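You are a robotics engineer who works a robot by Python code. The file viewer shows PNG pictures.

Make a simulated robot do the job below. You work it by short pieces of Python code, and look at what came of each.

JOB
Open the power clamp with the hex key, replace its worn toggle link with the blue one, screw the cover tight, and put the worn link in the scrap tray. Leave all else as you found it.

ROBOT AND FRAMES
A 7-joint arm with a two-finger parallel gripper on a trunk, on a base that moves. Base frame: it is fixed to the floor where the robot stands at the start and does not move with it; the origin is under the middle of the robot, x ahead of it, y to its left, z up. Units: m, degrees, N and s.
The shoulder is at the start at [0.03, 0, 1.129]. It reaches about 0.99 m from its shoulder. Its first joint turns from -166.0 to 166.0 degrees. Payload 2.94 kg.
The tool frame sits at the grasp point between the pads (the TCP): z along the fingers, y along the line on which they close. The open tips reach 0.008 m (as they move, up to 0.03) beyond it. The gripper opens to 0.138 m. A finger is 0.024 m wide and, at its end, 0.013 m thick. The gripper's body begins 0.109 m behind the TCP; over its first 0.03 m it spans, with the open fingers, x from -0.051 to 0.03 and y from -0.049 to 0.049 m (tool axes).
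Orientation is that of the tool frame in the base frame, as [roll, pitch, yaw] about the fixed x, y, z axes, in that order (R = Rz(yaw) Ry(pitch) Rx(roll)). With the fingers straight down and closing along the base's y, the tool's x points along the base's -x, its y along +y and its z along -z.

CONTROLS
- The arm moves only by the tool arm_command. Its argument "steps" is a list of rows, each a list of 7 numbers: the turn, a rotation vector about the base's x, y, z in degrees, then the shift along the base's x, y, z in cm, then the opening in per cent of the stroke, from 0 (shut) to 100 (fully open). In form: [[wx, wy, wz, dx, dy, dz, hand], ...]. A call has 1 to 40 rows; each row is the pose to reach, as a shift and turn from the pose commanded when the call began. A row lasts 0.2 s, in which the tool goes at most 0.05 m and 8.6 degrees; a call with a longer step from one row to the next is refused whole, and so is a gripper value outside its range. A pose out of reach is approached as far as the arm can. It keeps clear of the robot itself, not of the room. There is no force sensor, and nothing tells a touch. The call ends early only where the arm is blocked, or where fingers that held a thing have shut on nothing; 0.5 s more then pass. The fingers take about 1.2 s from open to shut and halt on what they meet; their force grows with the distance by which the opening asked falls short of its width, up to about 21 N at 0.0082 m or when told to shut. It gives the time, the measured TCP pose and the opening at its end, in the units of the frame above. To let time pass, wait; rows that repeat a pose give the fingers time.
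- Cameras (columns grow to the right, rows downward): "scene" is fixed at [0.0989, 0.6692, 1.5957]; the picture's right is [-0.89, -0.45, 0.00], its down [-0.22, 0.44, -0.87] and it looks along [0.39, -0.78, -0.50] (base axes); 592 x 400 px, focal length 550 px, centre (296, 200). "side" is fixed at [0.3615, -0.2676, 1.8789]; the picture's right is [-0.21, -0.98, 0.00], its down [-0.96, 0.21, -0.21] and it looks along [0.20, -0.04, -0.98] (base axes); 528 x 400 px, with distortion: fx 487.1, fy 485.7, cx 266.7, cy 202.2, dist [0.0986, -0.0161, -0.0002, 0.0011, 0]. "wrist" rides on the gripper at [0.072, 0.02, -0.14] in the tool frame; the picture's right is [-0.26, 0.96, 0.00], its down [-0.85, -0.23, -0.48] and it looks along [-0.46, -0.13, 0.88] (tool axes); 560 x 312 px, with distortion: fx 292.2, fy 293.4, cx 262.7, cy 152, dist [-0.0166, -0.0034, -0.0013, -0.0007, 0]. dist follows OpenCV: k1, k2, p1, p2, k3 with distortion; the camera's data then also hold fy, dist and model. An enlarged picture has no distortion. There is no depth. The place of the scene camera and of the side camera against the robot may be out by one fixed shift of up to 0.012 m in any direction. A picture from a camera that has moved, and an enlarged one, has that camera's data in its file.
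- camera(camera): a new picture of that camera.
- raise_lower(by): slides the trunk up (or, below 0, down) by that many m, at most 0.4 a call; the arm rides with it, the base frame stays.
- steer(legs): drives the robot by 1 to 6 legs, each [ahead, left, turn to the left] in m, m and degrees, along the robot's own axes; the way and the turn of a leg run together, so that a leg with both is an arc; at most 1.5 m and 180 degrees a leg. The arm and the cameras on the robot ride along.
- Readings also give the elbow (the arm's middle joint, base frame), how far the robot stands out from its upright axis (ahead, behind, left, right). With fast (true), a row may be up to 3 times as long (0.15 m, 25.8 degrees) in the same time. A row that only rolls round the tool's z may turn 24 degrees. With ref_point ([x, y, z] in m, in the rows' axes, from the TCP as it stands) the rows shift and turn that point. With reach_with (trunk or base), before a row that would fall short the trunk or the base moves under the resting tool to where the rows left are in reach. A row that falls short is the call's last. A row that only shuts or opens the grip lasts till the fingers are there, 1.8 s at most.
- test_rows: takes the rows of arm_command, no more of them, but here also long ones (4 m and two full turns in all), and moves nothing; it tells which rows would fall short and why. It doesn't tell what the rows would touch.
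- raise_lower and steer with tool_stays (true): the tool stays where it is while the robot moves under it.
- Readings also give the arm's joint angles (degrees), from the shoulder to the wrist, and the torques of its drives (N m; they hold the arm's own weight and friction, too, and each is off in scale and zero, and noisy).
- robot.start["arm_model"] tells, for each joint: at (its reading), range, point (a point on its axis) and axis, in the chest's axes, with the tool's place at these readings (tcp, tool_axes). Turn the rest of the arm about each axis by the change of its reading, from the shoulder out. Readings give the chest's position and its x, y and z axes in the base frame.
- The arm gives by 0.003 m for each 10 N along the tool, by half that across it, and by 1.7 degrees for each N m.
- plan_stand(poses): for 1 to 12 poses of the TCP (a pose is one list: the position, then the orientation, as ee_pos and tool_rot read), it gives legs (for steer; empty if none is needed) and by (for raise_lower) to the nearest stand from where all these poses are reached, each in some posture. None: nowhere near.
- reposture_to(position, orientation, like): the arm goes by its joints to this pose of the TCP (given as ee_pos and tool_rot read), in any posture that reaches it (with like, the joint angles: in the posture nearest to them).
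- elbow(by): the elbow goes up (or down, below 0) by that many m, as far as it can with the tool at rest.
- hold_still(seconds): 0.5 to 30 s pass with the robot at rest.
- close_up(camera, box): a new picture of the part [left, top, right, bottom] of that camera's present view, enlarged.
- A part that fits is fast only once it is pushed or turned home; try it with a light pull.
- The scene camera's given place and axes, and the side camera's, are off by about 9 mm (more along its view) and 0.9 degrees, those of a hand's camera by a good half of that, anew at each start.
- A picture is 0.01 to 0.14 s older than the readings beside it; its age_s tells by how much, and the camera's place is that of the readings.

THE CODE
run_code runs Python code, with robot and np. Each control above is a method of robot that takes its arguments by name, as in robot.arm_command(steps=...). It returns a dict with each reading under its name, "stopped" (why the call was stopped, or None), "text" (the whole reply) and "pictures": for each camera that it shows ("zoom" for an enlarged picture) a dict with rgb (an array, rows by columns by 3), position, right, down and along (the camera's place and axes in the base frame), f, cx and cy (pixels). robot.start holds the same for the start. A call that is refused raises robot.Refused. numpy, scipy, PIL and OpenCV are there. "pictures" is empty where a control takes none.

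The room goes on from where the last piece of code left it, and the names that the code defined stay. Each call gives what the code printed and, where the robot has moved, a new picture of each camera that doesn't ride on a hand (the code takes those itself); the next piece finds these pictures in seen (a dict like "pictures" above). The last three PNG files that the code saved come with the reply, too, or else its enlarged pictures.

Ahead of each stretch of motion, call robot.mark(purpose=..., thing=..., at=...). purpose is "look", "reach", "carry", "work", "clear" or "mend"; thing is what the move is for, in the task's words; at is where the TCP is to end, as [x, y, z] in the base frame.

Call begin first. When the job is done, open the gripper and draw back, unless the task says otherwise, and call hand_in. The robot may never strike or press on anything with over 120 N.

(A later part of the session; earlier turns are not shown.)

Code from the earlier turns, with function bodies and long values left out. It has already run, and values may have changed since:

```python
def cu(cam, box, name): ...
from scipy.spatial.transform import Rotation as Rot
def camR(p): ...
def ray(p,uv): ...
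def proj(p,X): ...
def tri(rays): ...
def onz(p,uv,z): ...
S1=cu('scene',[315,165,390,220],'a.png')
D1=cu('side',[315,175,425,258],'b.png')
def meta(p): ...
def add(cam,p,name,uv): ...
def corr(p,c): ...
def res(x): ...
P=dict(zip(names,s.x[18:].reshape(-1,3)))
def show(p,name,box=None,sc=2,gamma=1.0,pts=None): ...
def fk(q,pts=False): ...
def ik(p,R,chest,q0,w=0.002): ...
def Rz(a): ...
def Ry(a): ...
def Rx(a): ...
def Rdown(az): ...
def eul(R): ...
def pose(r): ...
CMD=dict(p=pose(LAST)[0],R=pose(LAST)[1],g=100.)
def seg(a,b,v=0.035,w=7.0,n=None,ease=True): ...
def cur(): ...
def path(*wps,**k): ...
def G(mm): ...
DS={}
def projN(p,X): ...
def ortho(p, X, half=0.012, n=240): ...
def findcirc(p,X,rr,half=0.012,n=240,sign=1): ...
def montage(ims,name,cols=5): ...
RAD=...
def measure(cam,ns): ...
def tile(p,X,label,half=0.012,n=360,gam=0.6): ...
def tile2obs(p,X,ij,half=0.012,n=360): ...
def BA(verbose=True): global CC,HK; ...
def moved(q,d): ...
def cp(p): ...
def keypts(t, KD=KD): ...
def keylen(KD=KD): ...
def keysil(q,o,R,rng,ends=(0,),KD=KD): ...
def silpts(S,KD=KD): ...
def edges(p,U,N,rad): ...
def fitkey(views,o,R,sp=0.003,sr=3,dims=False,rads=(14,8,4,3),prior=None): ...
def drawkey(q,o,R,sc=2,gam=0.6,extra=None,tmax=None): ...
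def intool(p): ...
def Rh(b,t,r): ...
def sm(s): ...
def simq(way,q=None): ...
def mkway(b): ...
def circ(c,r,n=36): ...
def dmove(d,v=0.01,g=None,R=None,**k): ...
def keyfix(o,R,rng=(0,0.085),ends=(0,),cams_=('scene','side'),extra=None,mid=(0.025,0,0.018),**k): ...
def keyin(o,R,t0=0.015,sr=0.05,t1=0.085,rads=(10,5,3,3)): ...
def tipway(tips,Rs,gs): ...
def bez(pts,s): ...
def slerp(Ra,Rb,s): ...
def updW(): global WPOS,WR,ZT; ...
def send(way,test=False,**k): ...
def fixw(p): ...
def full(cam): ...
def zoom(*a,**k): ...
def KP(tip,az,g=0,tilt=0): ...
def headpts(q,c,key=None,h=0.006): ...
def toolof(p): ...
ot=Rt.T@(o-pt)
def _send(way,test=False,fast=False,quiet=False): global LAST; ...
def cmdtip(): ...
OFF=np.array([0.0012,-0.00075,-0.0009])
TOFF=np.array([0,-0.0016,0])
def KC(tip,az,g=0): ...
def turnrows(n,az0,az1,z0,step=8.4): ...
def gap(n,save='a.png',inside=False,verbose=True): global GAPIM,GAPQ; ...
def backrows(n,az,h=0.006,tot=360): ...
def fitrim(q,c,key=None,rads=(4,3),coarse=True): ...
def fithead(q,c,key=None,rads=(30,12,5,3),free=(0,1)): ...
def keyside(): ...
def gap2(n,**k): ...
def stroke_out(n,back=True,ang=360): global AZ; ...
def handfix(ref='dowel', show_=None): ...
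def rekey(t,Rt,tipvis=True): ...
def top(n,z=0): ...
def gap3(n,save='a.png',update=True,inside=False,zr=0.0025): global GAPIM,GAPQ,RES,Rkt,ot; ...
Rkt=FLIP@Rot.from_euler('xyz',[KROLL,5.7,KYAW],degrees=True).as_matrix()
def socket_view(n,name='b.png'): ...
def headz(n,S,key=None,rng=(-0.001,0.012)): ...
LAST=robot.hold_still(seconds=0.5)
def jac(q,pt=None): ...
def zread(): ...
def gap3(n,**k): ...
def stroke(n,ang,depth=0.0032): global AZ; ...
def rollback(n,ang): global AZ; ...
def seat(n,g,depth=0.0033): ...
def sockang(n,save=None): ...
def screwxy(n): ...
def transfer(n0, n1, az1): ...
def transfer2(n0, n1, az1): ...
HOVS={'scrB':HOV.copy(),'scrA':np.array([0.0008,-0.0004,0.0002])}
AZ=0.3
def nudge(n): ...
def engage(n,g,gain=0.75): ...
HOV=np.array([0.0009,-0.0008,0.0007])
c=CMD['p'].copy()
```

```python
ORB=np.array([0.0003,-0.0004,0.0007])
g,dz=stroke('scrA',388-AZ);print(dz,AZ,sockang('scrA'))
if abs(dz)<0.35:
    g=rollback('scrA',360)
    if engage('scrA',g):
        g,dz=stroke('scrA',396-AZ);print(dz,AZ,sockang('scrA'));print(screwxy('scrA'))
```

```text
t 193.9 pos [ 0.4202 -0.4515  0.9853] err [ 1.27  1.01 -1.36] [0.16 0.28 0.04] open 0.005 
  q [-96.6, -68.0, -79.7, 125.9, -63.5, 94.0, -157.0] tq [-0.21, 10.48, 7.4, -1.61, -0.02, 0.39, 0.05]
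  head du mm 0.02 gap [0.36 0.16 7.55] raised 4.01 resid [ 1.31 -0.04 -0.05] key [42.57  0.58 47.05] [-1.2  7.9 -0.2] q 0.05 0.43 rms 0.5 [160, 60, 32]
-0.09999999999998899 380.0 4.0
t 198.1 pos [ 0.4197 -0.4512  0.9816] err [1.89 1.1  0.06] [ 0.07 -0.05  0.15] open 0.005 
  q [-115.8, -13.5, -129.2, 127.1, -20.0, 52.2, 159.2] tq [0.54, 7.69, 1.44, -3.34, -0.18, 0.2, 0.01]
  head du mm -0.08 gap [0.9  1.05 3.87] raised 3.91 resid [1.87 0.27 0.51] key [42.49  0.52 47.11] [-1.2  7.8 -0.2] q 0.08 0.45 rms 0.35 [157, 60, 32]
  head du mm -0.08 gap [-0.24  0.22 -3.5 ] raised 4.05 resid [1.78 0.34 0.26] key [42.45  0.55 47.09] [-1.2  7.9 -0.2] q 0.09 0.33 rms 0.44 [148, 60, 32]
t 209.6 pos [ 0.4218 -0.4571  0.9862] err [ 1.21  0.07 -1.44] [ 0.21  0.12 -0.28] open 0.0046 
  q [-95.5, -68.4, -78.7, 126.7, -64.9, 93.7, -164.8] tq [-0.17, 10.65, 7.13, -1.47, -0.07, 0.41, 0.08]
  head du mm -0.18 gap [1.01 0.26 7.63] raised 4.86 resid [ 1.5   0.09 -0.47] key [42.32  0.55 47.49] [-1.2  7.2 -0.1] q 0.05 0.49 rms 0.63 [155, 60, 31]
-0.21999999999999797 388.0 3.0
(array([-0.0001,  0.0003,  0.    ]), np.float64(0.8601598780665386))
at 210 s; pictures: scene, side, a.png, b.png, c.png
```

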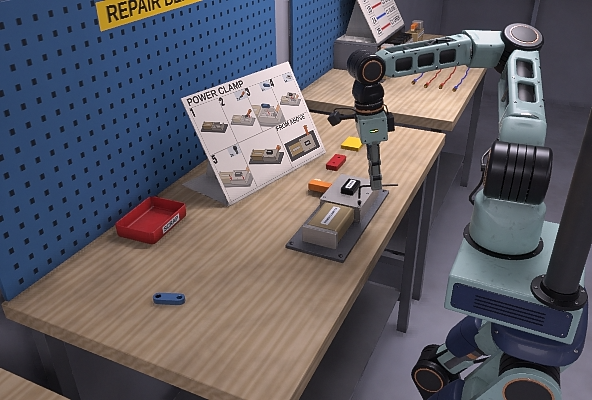

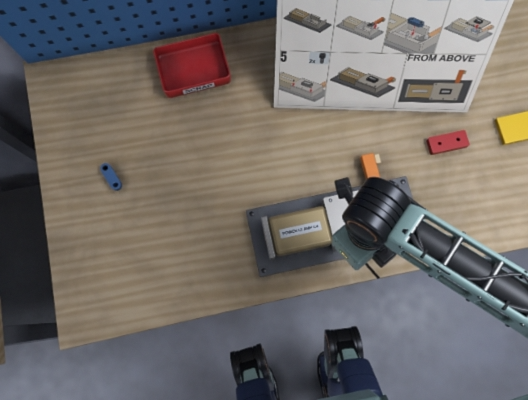

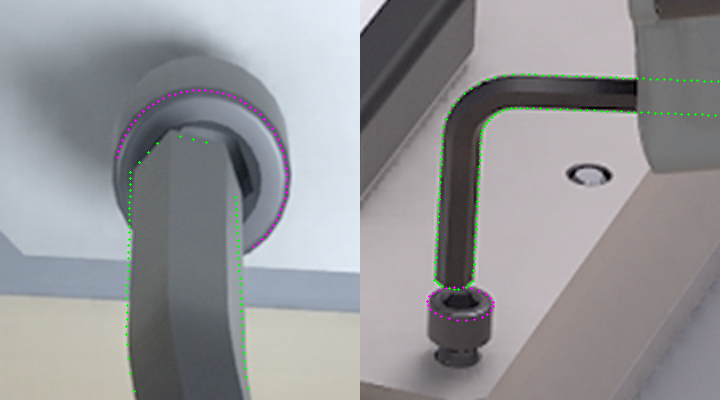

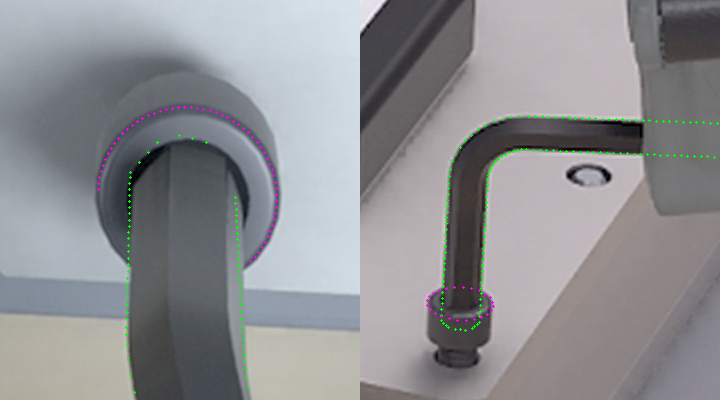

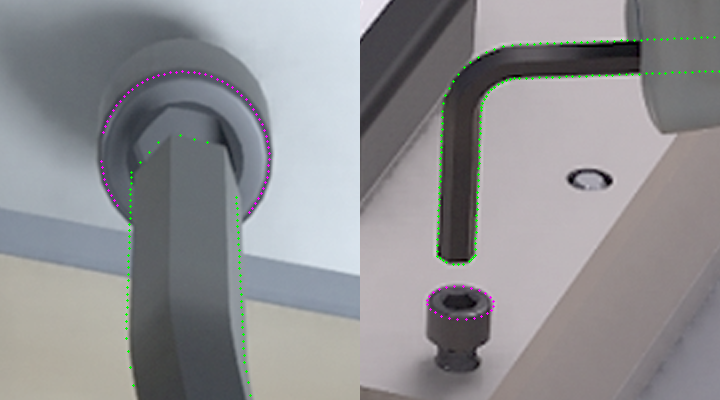

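```python
HOVS['scrA']=np.array([0.0011,-0.0005,0.0006])
HOLE=P['hole_red'].copy();A=top('scrA',0.009);B=HOLE+[0,0,0.012];ss=np.arange(1,16)/15
way=[KC(bez([A,A+[0.0,-0.02,0.055],B+[-0.01,0.02,0.075],B],s),AZ+(280-AZ)*s) for s in ss]+[KC(HOLE+[0,0,z],280) for z in(0.008,0.005)]
print(np.array([p+R@ot for p,R,g_ in way])[:10])
robot.mark(purpose='carry',thing='hex key',at=[float(v) for v in KP(HOLE-[0,0,0.014],280)[0]])
send(way);AZ=280
def holegap():
    global RES
    f=full('wrist');Fk=zoom('wrist',None,k=3,f=f,uv=(245,80));Rt=Fk['tool'][1];t=CMD['p']+OFF+Rt@TOFF;o,R=t+Rt@ot,Rt@Rkt
    W=zoom('wrist',HOLE,k=6,f=f);DS[W['stop']]=np.r_[t-W['tool'][0],0,0,0];Y,r,sc_,vis=findcirc(W,HOLE,(0.0041,0.0044));print('hole seen',((Y-HOLE)*1000).round(2),r,sc_)
    t=t+HOLE-Y;DS[W['stop']][:3]+=HOLE-Y;o=t+Rt@ot;RES=HOLE-Y
    m=o+R@[0.02,0,0.01];Z=[cp(zoom(c,m,k=8)) for c in('scene','side')]
    montage([drawkey(q,o,R,sc=1.3,extra=circ(HOLE,0.0042)) for q in Z+[cp(W)]]+[vis],'a.png',2);print('gap',((o-HOLE)*1000).round(2));return o-HOLE
g=holegap()
```

```text
[[ 0.4548 -0.4487  0.9456]
 [ 0.4605 -0.46    0.9535]
 [ 0.4694 -0.4751  0.9593]
 [ 0.4809 -0.4935  0.9631]
 [ 0.4945 -0.5143  0.965 ]
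 [ 0.5097 -0.5369  0.9651]
 [ 0.5258 -0.5605  0.9633]
 [ 0.5424 -0.5845  0.9598]
 [ 0.5588 -0.6081  0.9546]
 [ 0.5745 -0.6306  0.9477]]
t 213.3 pos [ 0.6182 -0.6652  0.936 ] err [-0.15  0.91  0.14] [ 0.08 -0.03  0.14] open 0.0046 
  q [-114.8, -73.4, -105.1, 62.1, -61.6, 88.3, -107.3] tq [0.53, 18.18, 7.53, -1.09, -0.01, 0.09, 0.06]
hole seen [0.74 0.19 0.  ] 0.004322380701990517 0.6570853349586737
gap [-0.65 -0.12  4.97]
at 213 s; pictures: scene, side, a.png
```

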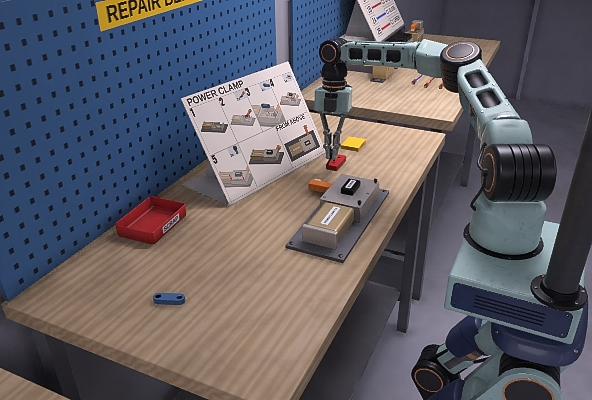

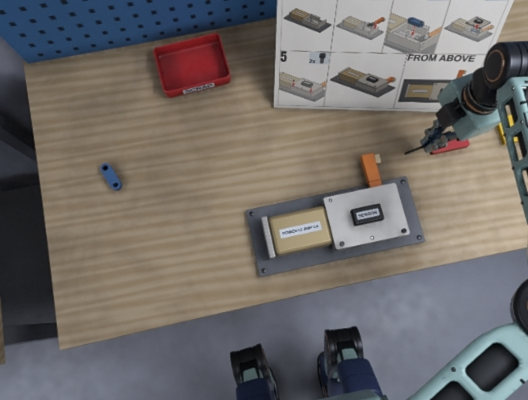

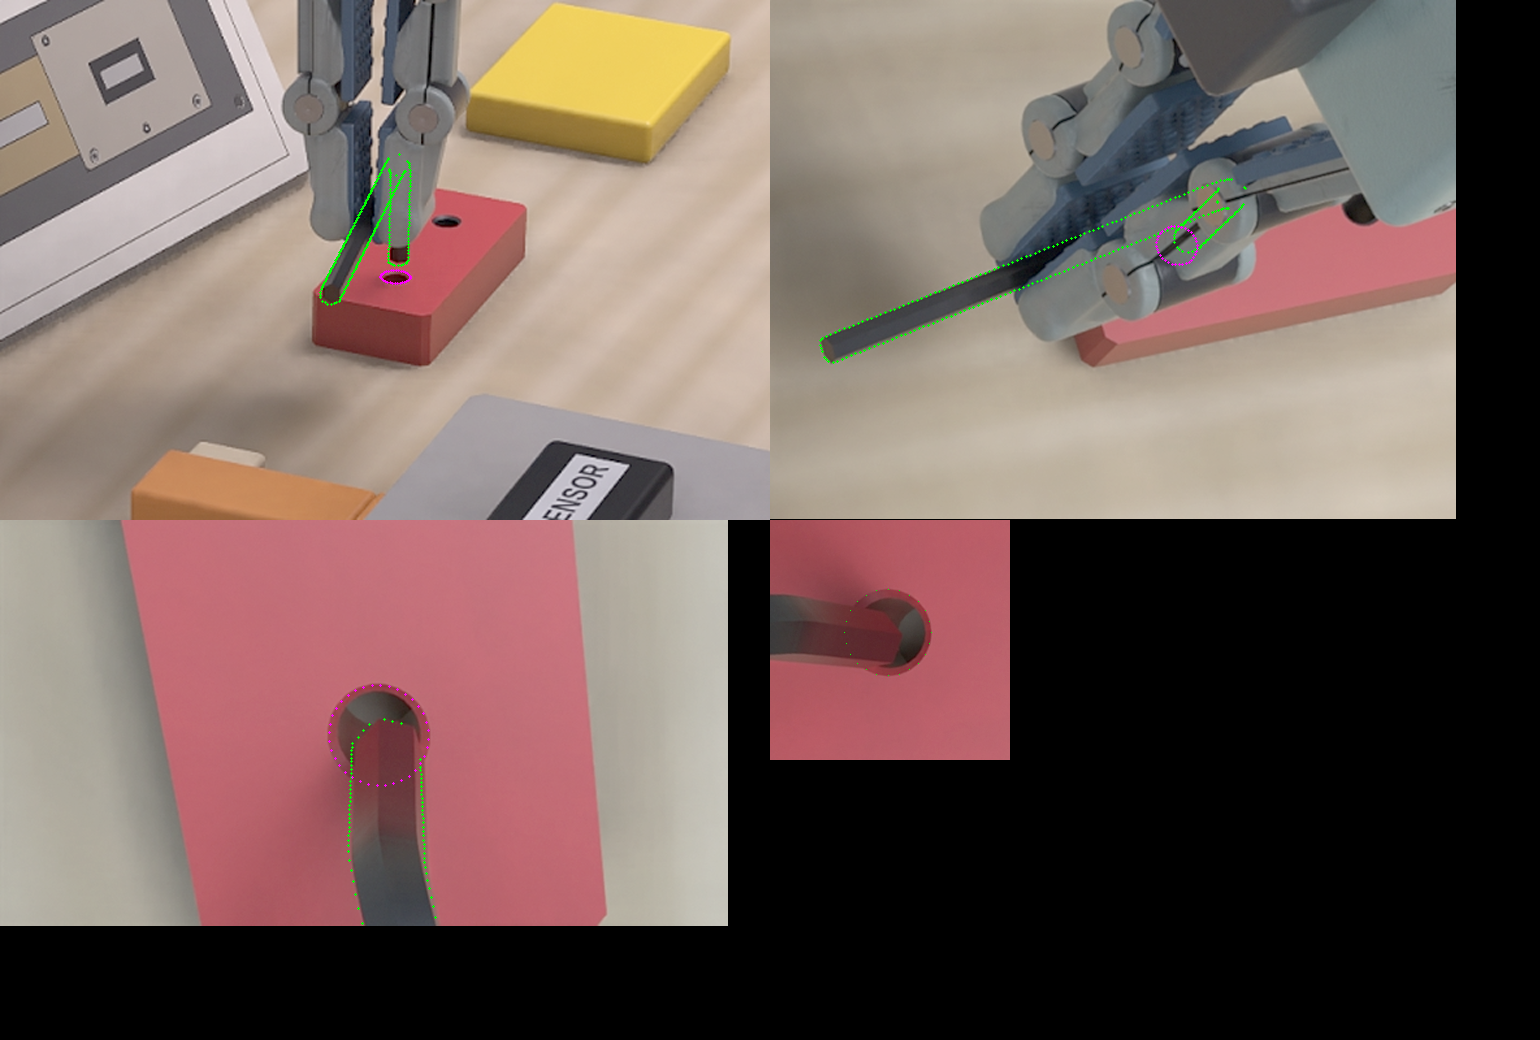

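```python
def KT(tip,az,tilt,g=0):
    p,R,g=KP(tip,az,g,tilt);return (p-OFF-R@TOFF,R,g)
u=Rz(280)[:,0];r=RES*0.9
way=[KT(HOLE-r+u*a+[0,0,z],280,tl) for a,z,tl in((0,0.002,0),(0,-0.002,0),(0.0002,-0.007,1.5),(0.0006,-0.0115,4),(0.0009,-0.0142,6))]
way+=[(way[-1][0],way[-1][1],G(15))]
send(way);PARK2=cur()
for p,c in((S1,'scene'),(D1,'side')): p['cam']=c;p['stop']=0
SC=np.array([tri([ray(cp(S1),a),ray(cp(D1),b)])[0] for a,b in[((210,170),(176,165)),((270,98),(315,137)),((356,117),(332,212)),((300,188),(193,241))]]);print(SC,SC.mean(0))
print('cover',[onz(cp(D1),u,P['dowel'][2]) for u in[(44,109),(387,37),(455,284),(105,358)]])
Z=[zoom(c,HOLE+[0,0.03,0.015],k=8) for c in('scene','side')]+[zoom('wrist',None,k=2.5,uv=(250,100))];montage([z['rgb'] for z in Z],'a.png')
```

```text
t 214.9 pos [ 0.6186 -0.6622  0.912 ] err [ 0.34 -0.58 -0.6 ] [ 0.05 -0.44 -0.06] open 0.015 
  q [-113.7, -70.6, -109.9, 71.1, -63.7, 79.8, -101.8] tq [0.34, 17.35, 7.78, -1.7, -0.03, 0.04, -0.01]
[[ 0.5158 -0.4736  0.9306]
 [ 0.5159 -0.5328  0.9302]
 [ 0.4834 -0.5317  0.9303]
 [ 0.4829 -0.4727  0.9316]] [ 0.4995 -0.5027  0.9307]
cover [array([ 0.5533, -0.4281,  0.915 ]), array([ 0.5539, -0.578 ,  0.915 ]), array([ 0.4456, -0.5781,  0.915 ]), array([ 0.4455, -0.4286,  0.915 ])]
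at 215 s; pictures: scene, side, a.png
```

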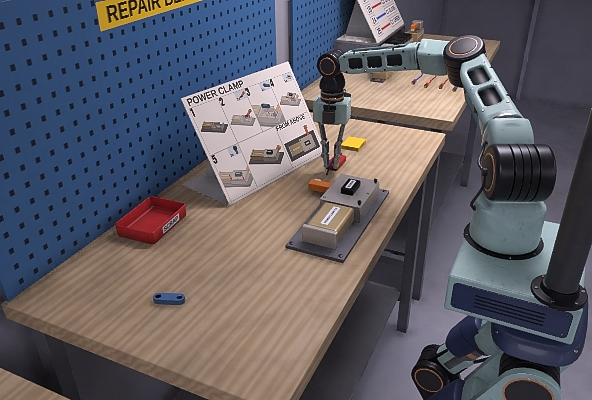

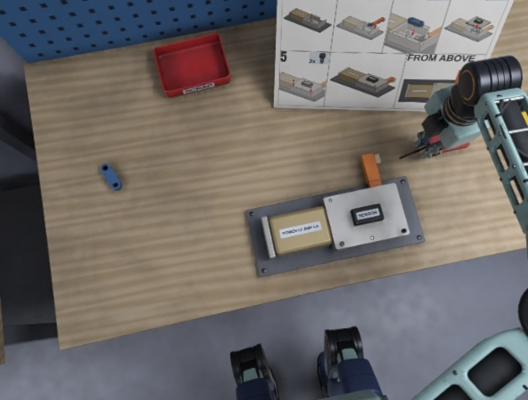

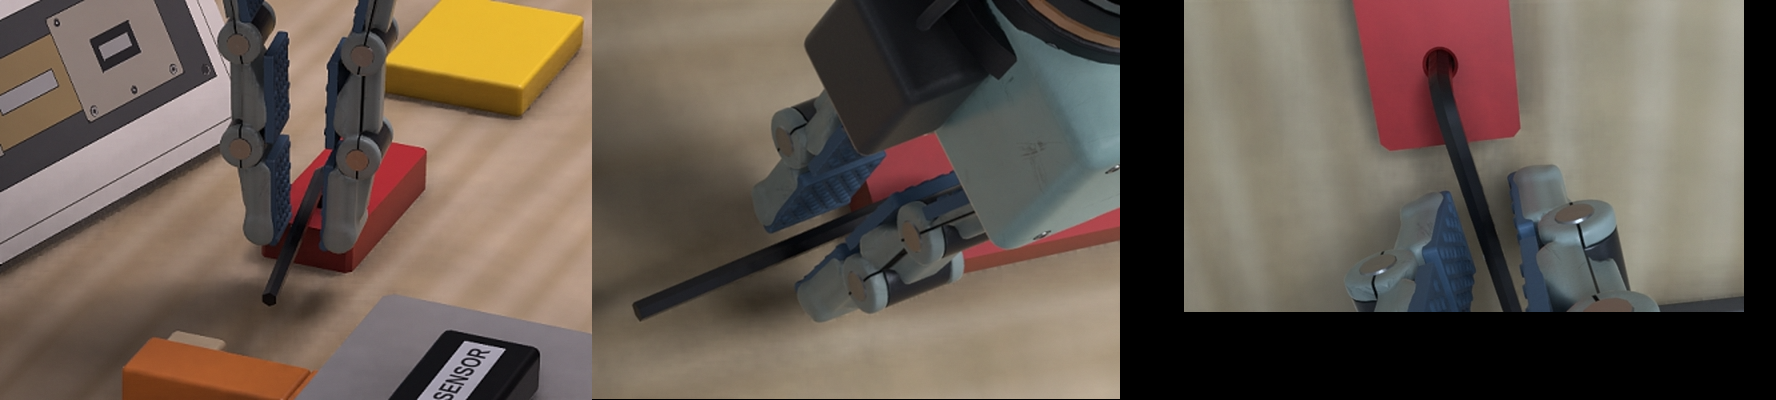

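```python
OFFH=np.array([0.0012,-0.00075,-0.0006])
def HC(p,R,g): return (np.array(p,float)-OFFH+0.0006*R[:,1],R,g)
def arch(b,up0=0.05,up1=0.05,n=None,g_at=(0.2,0.8),r_at=(0.12,0.9),v=0.04,w=7.5):
    a=cur();pts=[a[0],a[0]+[0,0,up0*0.6],a[0]+[0,0,up0],b[0]+[0,0,up1],b[0]+[0,0,up1*0.6],b[0]]
    s=np.linspace(0,1,300);X=np.array([bez(pts,u) for u in s]);fr=sm((s-r_at[0])/(r_at[1]-r_at[0]));ang=np.degrees(Rot.from_matrix(b[1]@a[1].T).magnitude())
    dl=np.linalg.norm(np.diff(X,axis=0),axis=1);L=np.cumsum(dl);vv=np.minimum(v,0.008+0.6*np.minimum(L,L[-1]-L))
    cost=np.r_[0,np.cumsum(np.maximum(dl/vv,np.diff(fr)*ang/w))];n=int(np.ceil(cost[-1]));us=np.interp(np.arange(1,n+1)/n*cost[-1],cost,s)
    return [(bez(pts,u),slerp(a[1],b[1],sm((u-r_at[0])/(r_at[1]-r_at[0]))),a[2]+(b[2]-a[2])*float(np.clip((u-g_at[0])/(g_at[1]-g_at[0]),0,1))) for u in us]
COV=np.array([0.4996,-0.5031,0.9465]);Rcov=Rdown(270.3)
way=arch(HC(COV+[0,0,0.008],Rcov,G(50)),0.085,0.04);print(np.array([w[0] for w in way]))
robot.mark(purpose='reach',thing='cover',at=[float(v) for v in COV])
send(way)
f=full('wrist');show(f,'a.png');montage(measure('wrist',['dowel','dowel2']),'b.png');print(f['tool'][0]-COV)
Z=zoom('scene',COV-[0,0,0.02],k=7);show(Z,'c.png',sc=1.5)
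```

```text
[[ 0.6182 -0.6615  0.9225]
 [ 0.6167 -0.6596  0.9394]
 [ 0.6065 -0.646   0.9626]
 [ 0.5866 -0.6197  0.9772]
 [ 0.5651 -0.5913  0.9836]
 [ 0.5433 -0.5624  0.9854]
 [ 0.5215 -0.5336  0.983 ]
 [ 0.5052 -0.5121  0.9757]
 [ 0.4984 -0.5032  0.9645]
 [ 0.4978 -0.5024  0.9551]]
t 217.2 pos [ 0.499  -0.5016  0.9561] err [1.2  0.75 1.  ] [-0.1 -0.1  0.2] open 0.0495 
  q [-97.7, -52.1, -99.6, 115.8, -57.8, 67.2, -67.3] tq [0.22, 10.53, 7.07, -2.38, -0.04, 0.16, -0.03]
29 wrist dowel [-1.66  1.94  0.  ] 3.69 0.81
30 wrist dowel2 [-1.39  1.93  0.  ] 3.68 0.79
[-0.0006  0.0011  0.0097]
at 217 s; pictures: scene, side, a.png, b.png, c.png
```

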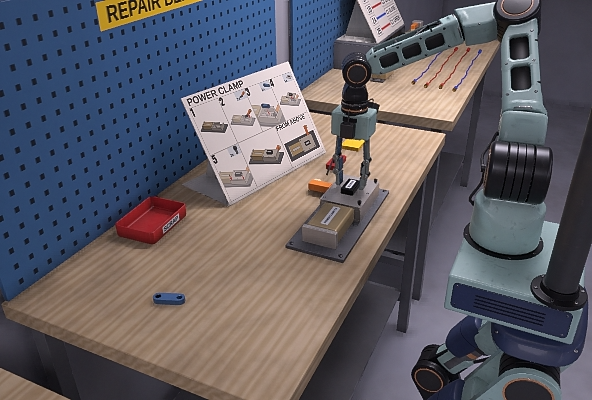

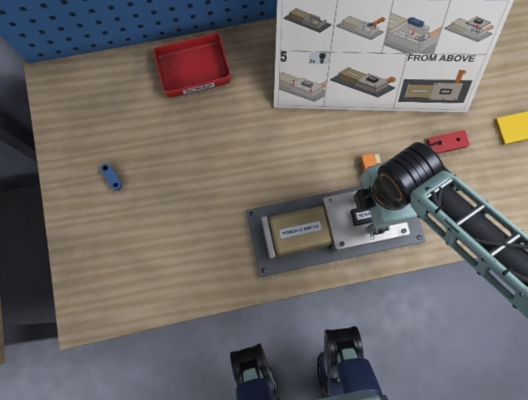

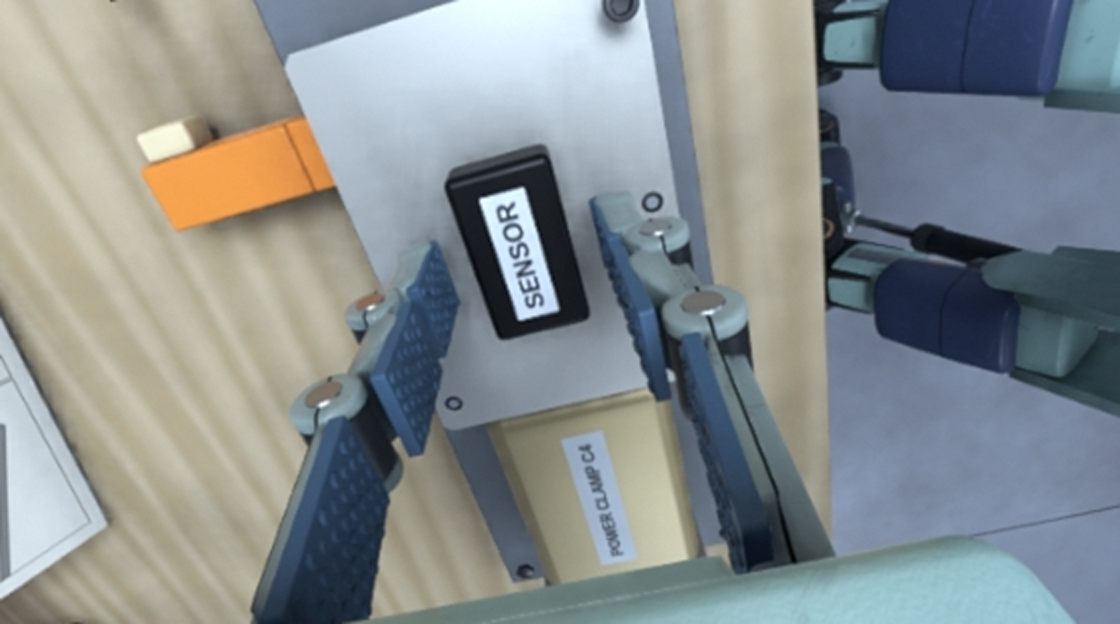

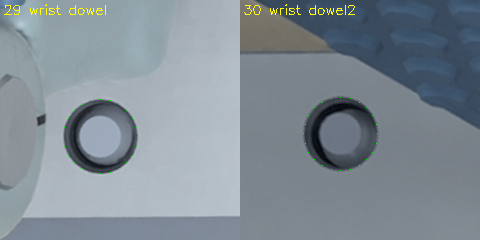

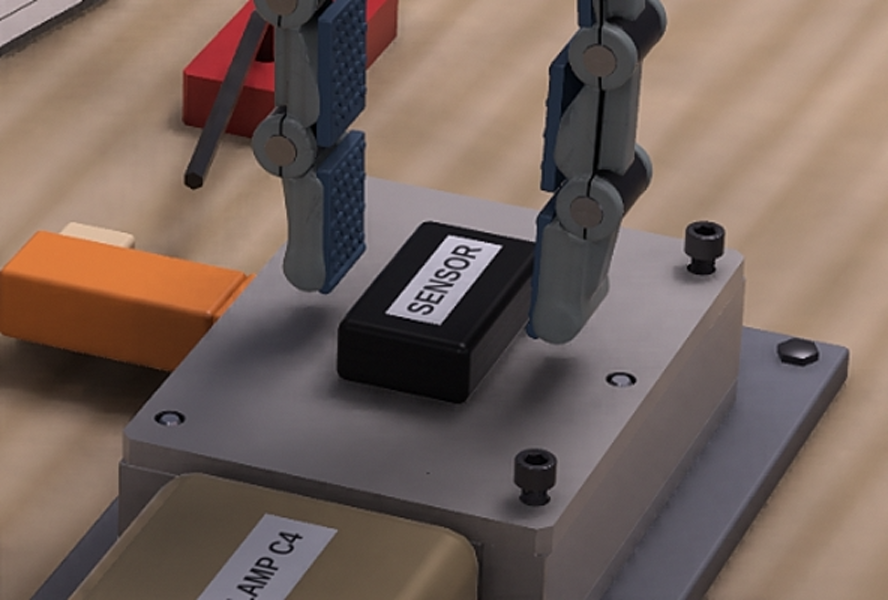

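```python
o_,d_=ray(cp(Z),np.array([327,294])/1.5);tipz=(o_+d_*(-0.492-o_[1])/d_[1]);print(tipz)
dz=0.9175-tipz[2];print(dz);dz=float(np.clip(dz,-0.0115,-0.007))
c=CMD['p'].copy()
send([(c+[0,0.0005,dz*0.6],CMD['R'],G(46)),(c+[0,0.0005,dz],CMD['R'],G(42)),(c+[0,0.0005,dz],CMD['R'],0)])
COVCMD=cur();COVPOSE=pose(LAST);COVW=full('wrist');COVD=measure('wrist',['dowel','dowel2']);COVT=LAST['clock']
robot.mark(purpose='carry',thing='cover',at=[0.48,-0.76,0.902])
c=CMD['p'].copy()
send([(c+[0,0,z],CMD['R'],0) for z in(0.002,0.005,0.008,0.012,0.016)])
f=full('wrist');show(f,'a.png')
Z=zoom('scene',COV-[0,0,0.02],k=7);show(Z,'c.png',sc=2,gamma=0.8)
```

```text
[ 0.5258 -0.492   0.9276]
-0.010132369059105861
t 218.6 pos [ 0.4982 -0.5021  0.9452] err [ 0.4  -0.25  0.23] [-0.1 -0.   0.2] open 0.0341 
  q [-98.4, -52.9, -100.9, 116.2, -58.9, 66.2, -66.7] tq [0.36, 10.9, 7.0, -1.69, -0.16, -0.02, 0.05]
31 wrist dowel [-1.68  0.82  0.  ] 3.69 0.78
32 wrist dowel2 [-1.8   2.25  0.  ] 3.3 0.27
t 220.0 pos [ 0.4976 -0.5011  0.9608] err [-0.2   0.75 -0.17] [-0.  -0.   0.1] open 0.0341 
  q [-97.3, -51.8, -98.9, 115.6, -57.0, 67.7, -67.7] tq [0.08, 11.54, 7.8, -2.95, -0.17, 0.09, 0.05]
at 220 s; pictures: scene, side, a.png, c.png
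```

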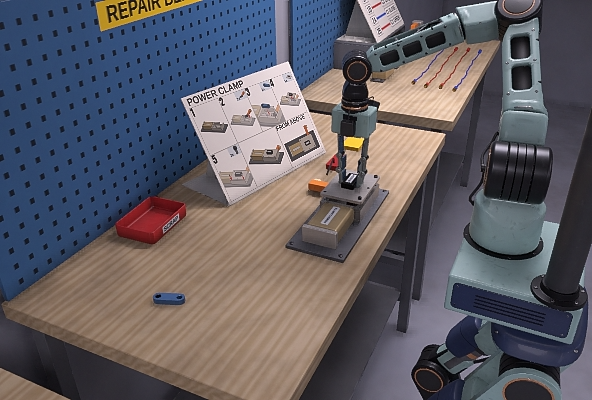

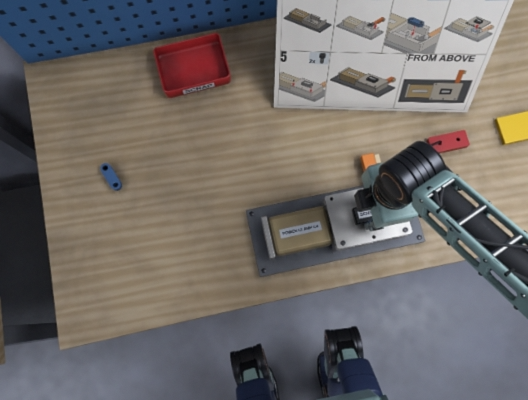

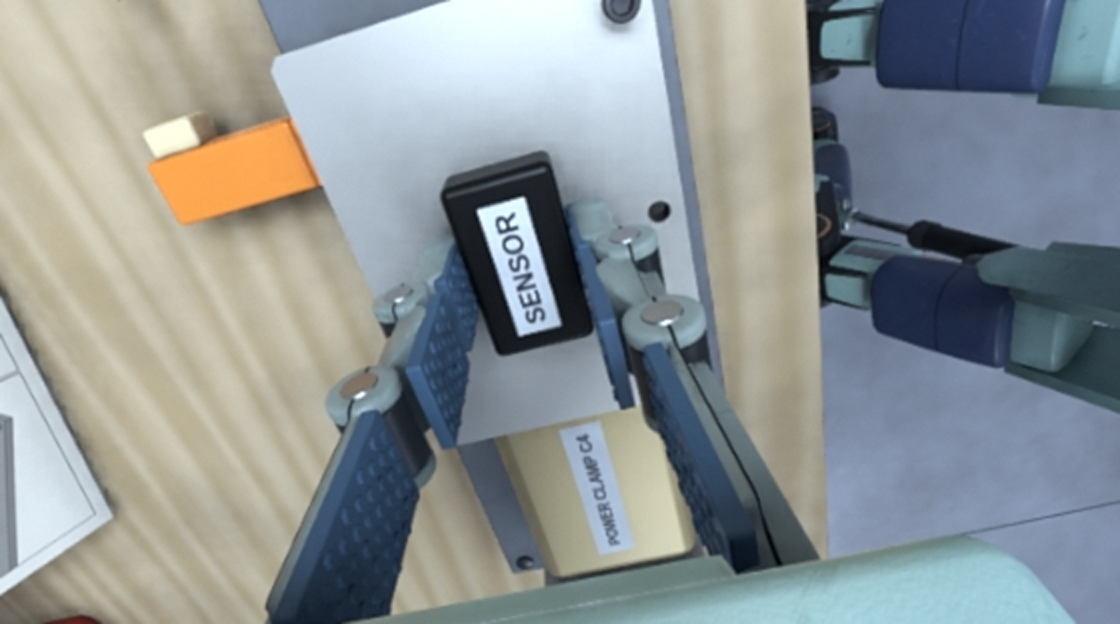

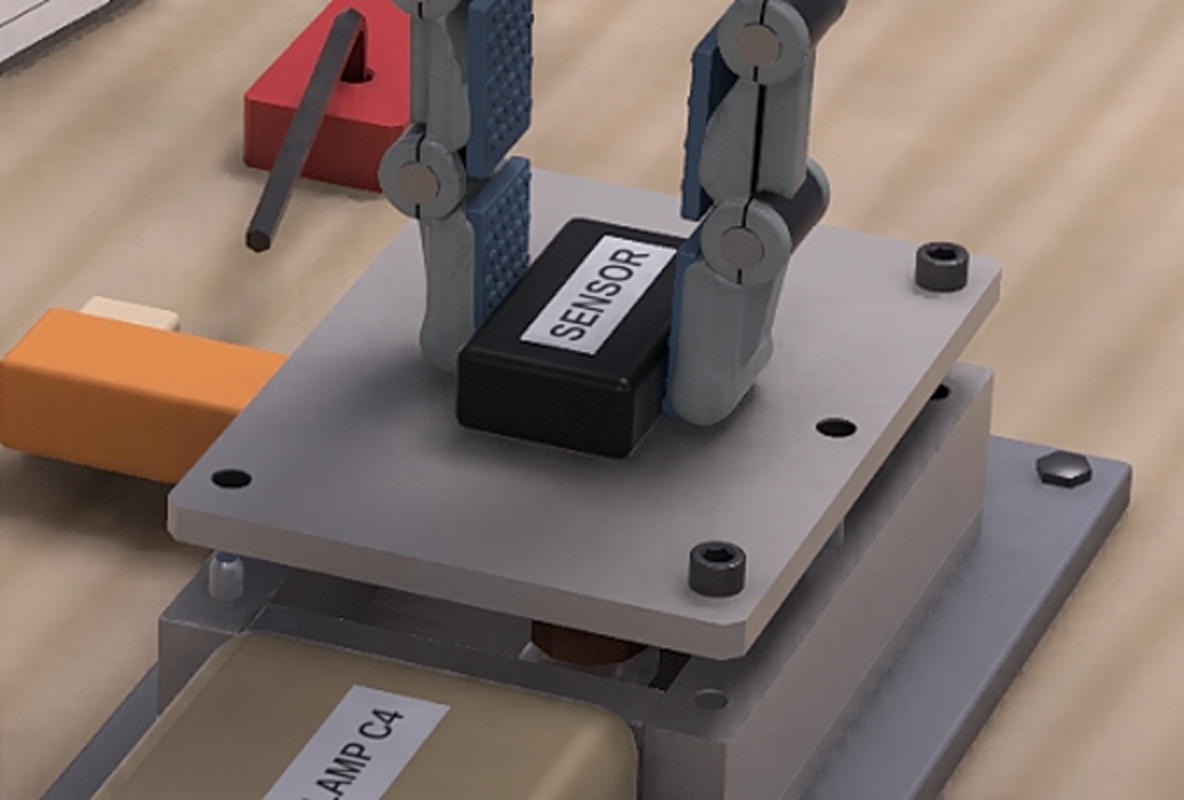

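```python
TZ=0.8626
dcov=np.array([-0.012,-0.240,TZ-0.908])
b=COVCMD[0]+dcov
way=arch((b+[0,0,0.012],CMD['R'],0),0.03,0.10,v=0.03);print(np.array([w[0]-COVCMD[0] for w in way]))
way+=[(b+[0,0,z],CMD['R'],0) for z in(0.007,0.004,0.0015,-0.0005)]
send(way)
Z=zoom('scene',COV+dcov-[0,0,0.02],k=7);show(Z,'a.png',sc=1.6,gamma=0.8)
HS=zoom('scene',[0.5,-0.503,0.9],k=7);HD=zoom('side',[0.5,-0.503,0.9],k=5.5);show(HS,'b.png',sc=2,gamma=0.7);show(HD,'c.png',sc=2.2,gamma=0.7)
```

```text
[[-0.0002 -0.0033  0.026 ]
 [-0.001  -0.021   0.0345]
 [-0.0025 -0.0496  0.0403]
 [-0.004  -0.0791  0.0432]
 [-0.0054 -0.1086  0.0442]
 [-0.0069 -0.1382  0.0433]
 [-0.0084 -0.1676  0.0401]
 [-0.0098 -0.1963  0.0332]
 [-0.0111 -0.2224  0.0196]
 [-0.0119 -0.2376 -0.0044]
 [-0.012  -0.2399 -0.023 ]
 [-0.012  -0.24   -0.0334]]
t 223.4 pos [ 0.4875 -0.7406  0.8988] err [ 1.7   1.25 -0.27] [-0.  -0.   0.2] open 0.0341 
  q [-92.0, -67.3, -109.4, 87.3, -65.3, 73.2, -99.3] tq [-0.05, 16.93, 8.79, -1.89, -0.17, 0.01, 0.08]
at 223 s; pictures: scene, side, a.png, b.png, c.png
```

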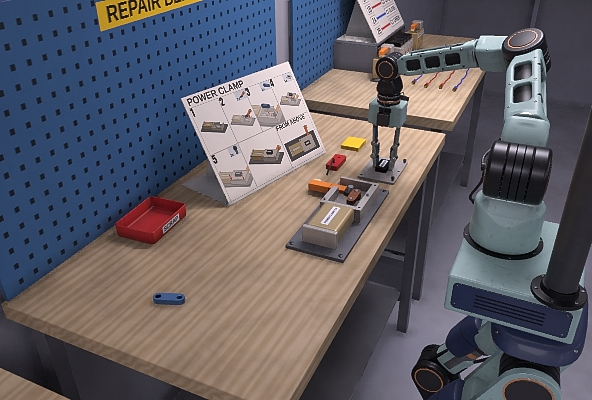

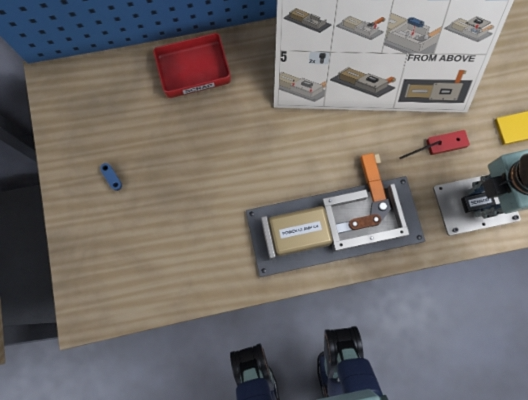

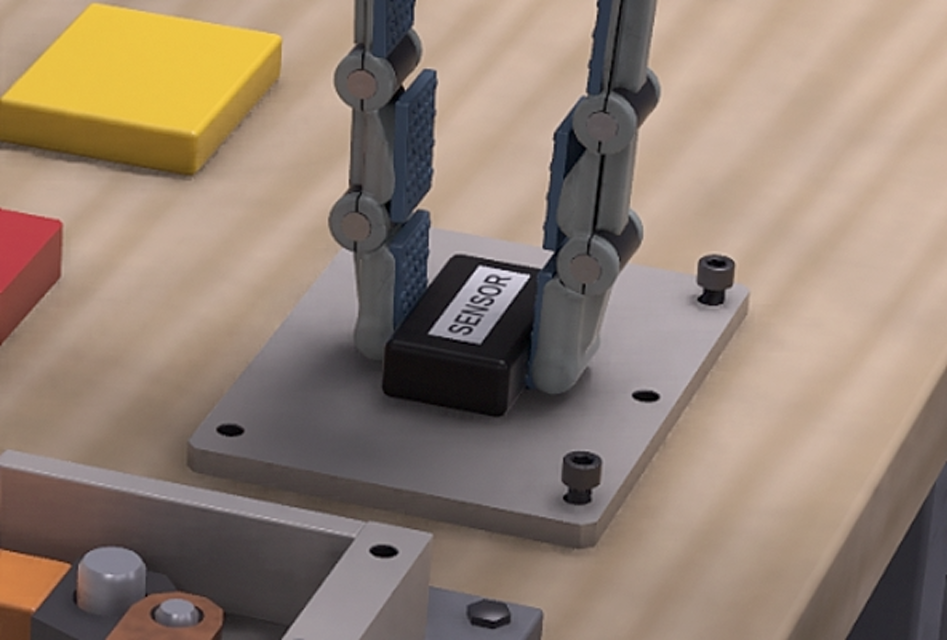

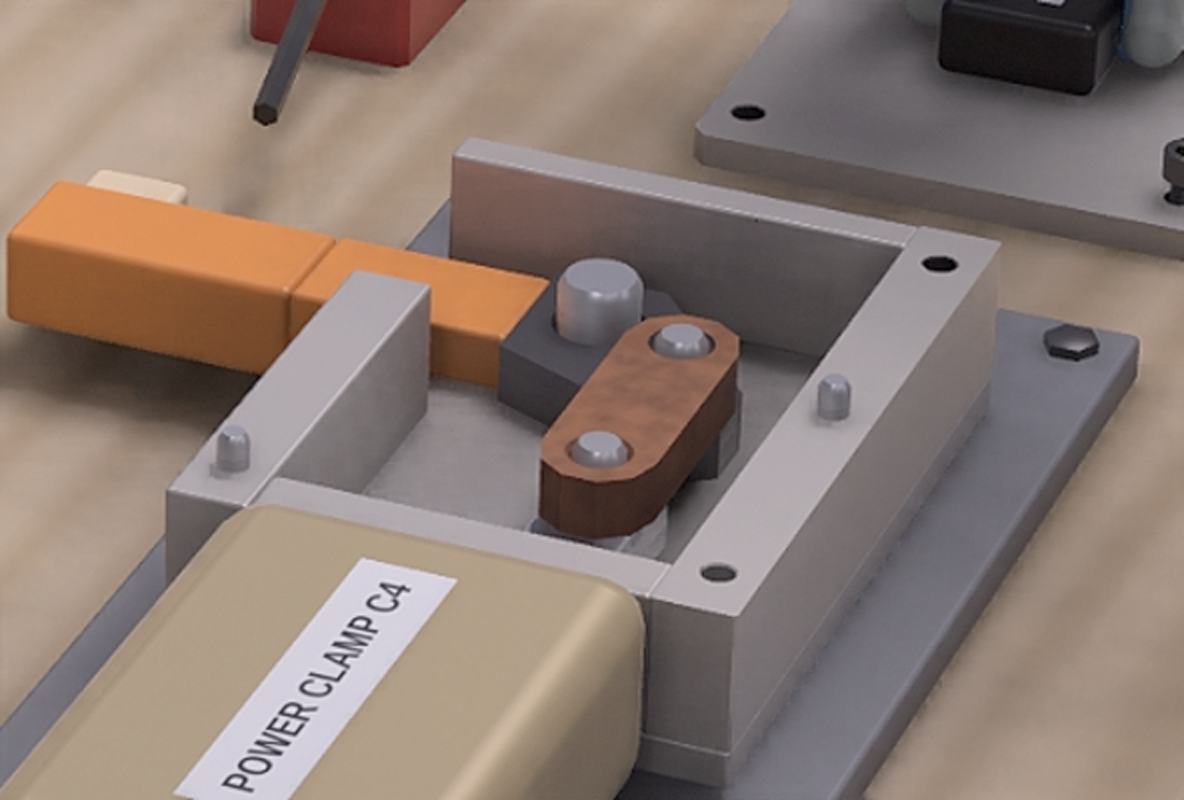

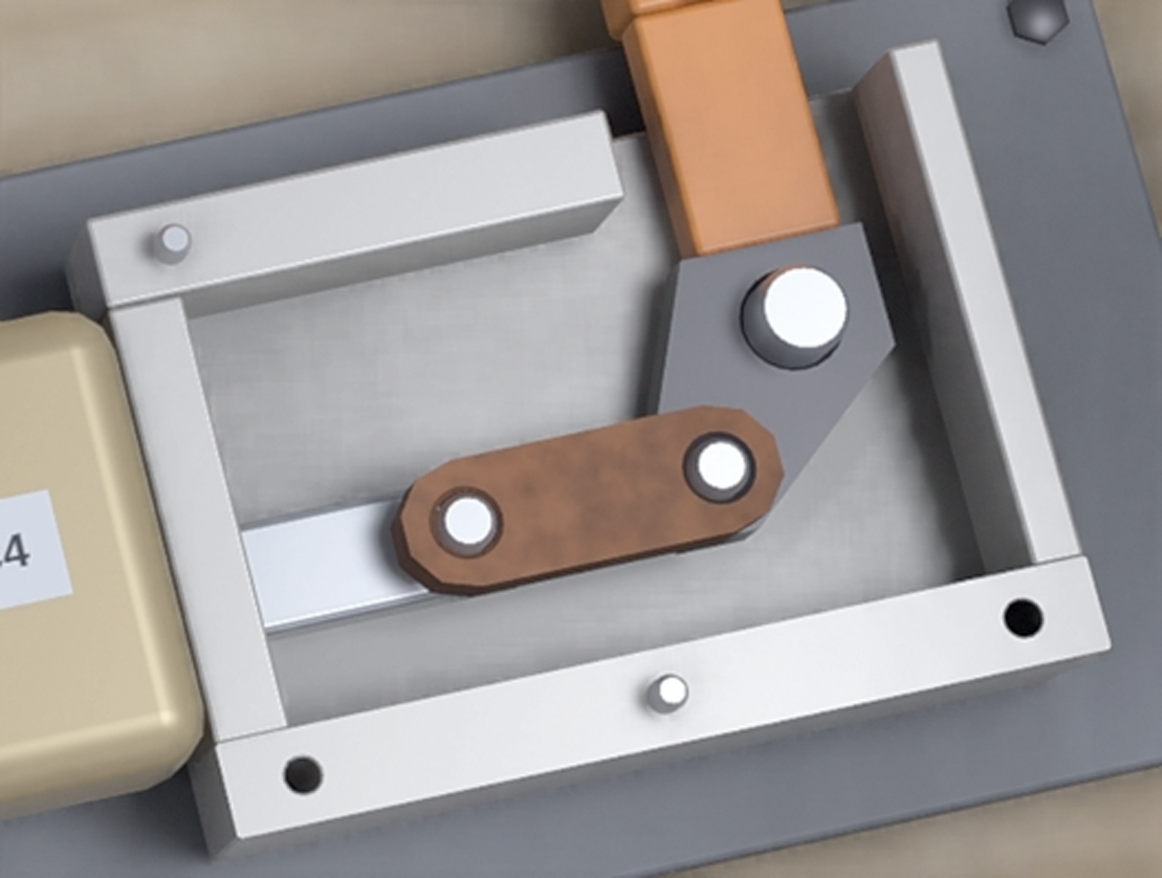

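```python
qs,qd=cp(HS),cp(HD)
def T2_(a,b): return tri([ray(qs,np.array(a)/2),ray(qd,np.array(b)/2.2)])
for n,a,b in[('pinS',(600,444),(468,521)),('pinC',(682,335),(722,465)),('pivot',(600,277),(805,307)),('wall_in_L',(671,565),(286,725)),('wall_in_R',(908,245),(1032,566)),('holeA',(717,572),(303,775)),('holeB',(939,263),(1023,618)),('crank corner',(499,345),(680,260)),('dow',(834,378),(671,689)),('dow2',(233,430),(175,239))]:
    X,e=T2_(a,b);P[n]=X;print(n,X,e)
ims=[]
for n in['pinS','pinC']:
    rs=[]
    for p in(HS,HD):
        Y,r,sc_,vis=findcirc(p,P[n]-[0,0,0.001],(0.0060,0.0064),half=0.016,n=400);ims.append(vis);rs.append(ray(cp(p),projN(cp(p),Y)));print(n,Y,r,sc_)
    print(tri(rs))
montage(ims,'a.png',4)
for u in[(450,457),(680,408),(500,586),(730,536)]: print(onz(qd,np.array(u)/2.2,0.9055))
show(zoom('scene',[0.49,-0.525,0.89],k=14),'b.png',gamma=0.5)
```

```text
pinS [ 0.4896 -0.479   0.9055] [0.0, 0.0]
pinC [ 0.4901 -0.5232  0.9056] [0.03, 0.03]
pivot [ 0.5143 -0.5449  0.9016] [0.07, 0.07]
wall_in_L [ 0.4621 -0.4406  0.9078] [0.08, 0.08]
wall_in_R [ 0.4623 -0.5689  0.9084] [0.18, 0.18]
holeA [ 0.4535 -0.4413  0.9081] [0.16, 0.16]
holeB [ 0.4545 -0.5651  0.9081] [0.2, 0.2]
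crank corner [ 0.5281 -0.5287  0.8919] [0.05, 0.05]
dow [ 0.4541 -0.503   0.9153] [0.03, 0.03]
dow2 [ 0.5452 -0.4405  0.9152] [0.05, 0.05]
pinS [ 0.4893 -0.4782  0.9045] 0.006202363846698757 0.29198881425774675
pinS [ 0.4895 -0.4789  0.9045] 0.006223778108766853 0.4873692531012
(array([ 0.4896, -0.479 ,  0.904 ]), [0.01, 0.01])
pinC [ 0.4896 -0.5218  0.9046] 0.00620784990131919 0.339538836795207
pinC [ 0.4898 -0.5229  0.9046] 0.006189482522688364 0.5892601697638152
(array([ 0.49  , -0.523 ,  0.9039]), [0.06, 0.06])
[ 0.5009 -0.4787  0.9055]
[ 0.5011 -0.5187  0.9055]
[ 0.4778 -0.4816  0.9055]
[ 0.4781 -0.5215  0.9055]
at 223 s; pictures: a.png, b.png
```

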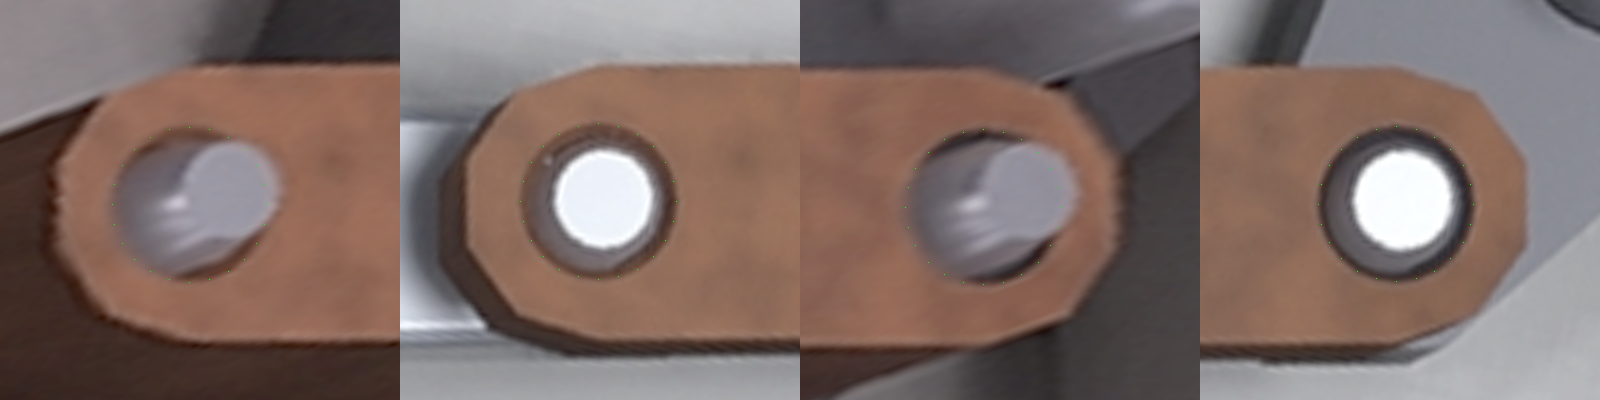

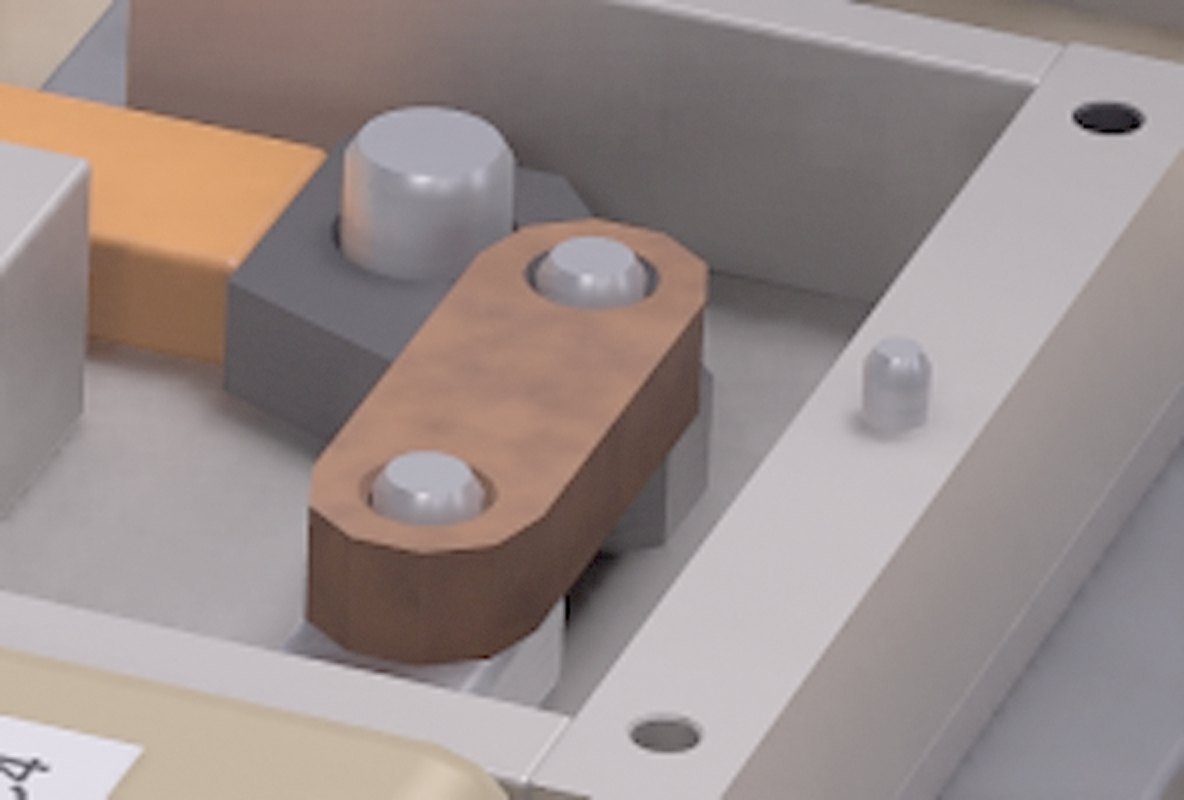

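```python
COVDOWN=cur();COVDOWNPOSE=pose(LAST)
LINK=np.array([0.4898,-0.5010,0.904]);Rl=Rdown(270.5);ZT=0.0285
PL=LINK+[0,0,-0.009+ZT]
robot.mark(purpose='reach',thing='worn toggle link',at=[float(v) for v in PL])
w0_=[(CMD['p'],CMD['R'],G(46))];g0=CMD['g'];CMD['g']=G(46)
way=w0_+arch(HC(PL+[0,0,0.017],Rl,G(26)),0.10,0.045,g_at=(0.35,0.8));CMD['g']=g0
print(np.array([w[0] for w in way]))
send(way)
RAD.update(pinS=(0.0037,0.0043),pinC=(0.0037,0.0043),holeB=(0.003,0.0036),holeA=(0.003,0.0036),pivot=(0.0066,0.0074))
f=full('wrist');show(f,'a.png');montage(measure('wrist',['pinS','pinC','pivot','holeB']),'b.png');print((f['tool'][0]-PL)*1000)
Z=zoom('scene',LINK+[0,0,0.01],k=9);show(Z,'c.png',sc=2,gamma=0.8)
```

```text
[[ 0.4858 -0.7419  0.8991]
 [ 0.4858 -0.7417  0.9095]
 [ 0.4858 -0.7396  0.9275]
 [ 0.486  -0.7229  0.9536]
 [ 0.4863 -0.6893  0.9696]
 [ 0.4866 -0.6526  0.9767]
 [ 0.487  -0.6153  0.9791]
 [ 0.4873 -0.5779  0.978 ]
 [ 0.4876 -0.5408  0.973 ]
 [ 0.4879 -0.5124  0.9635]
 [ 0.488  -0.5012  0.9509]
 [ 0.488  -0.5003  0.9411]]
t 226.7 pos [ 0.49   -0.4995  0.9399] err [ 2.    0.76 -1.2 ] [-0.   0.1 -0.1] open 0.0261 
  q [-97.3, -52.3, -101.0, 118.1, -58.9, 65.1, -66.2] tq [0.38, 10.27, 6.59, -1.89, -0.18, 0.01, 0.03]
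33 wrist pinS [-7.07  3.72  0.  ] 3.74 0.16
34 wrist pinC [-7.71 -7.37  0.  ] 3.15 0.15
35 wrist pivot [  5.32 -10.15   0.  ] 6.35 0.11
[ 1.0323  1.6879 16.9695]
at 227 s; pictures: scene, side, a.png, b.png, c.png
```

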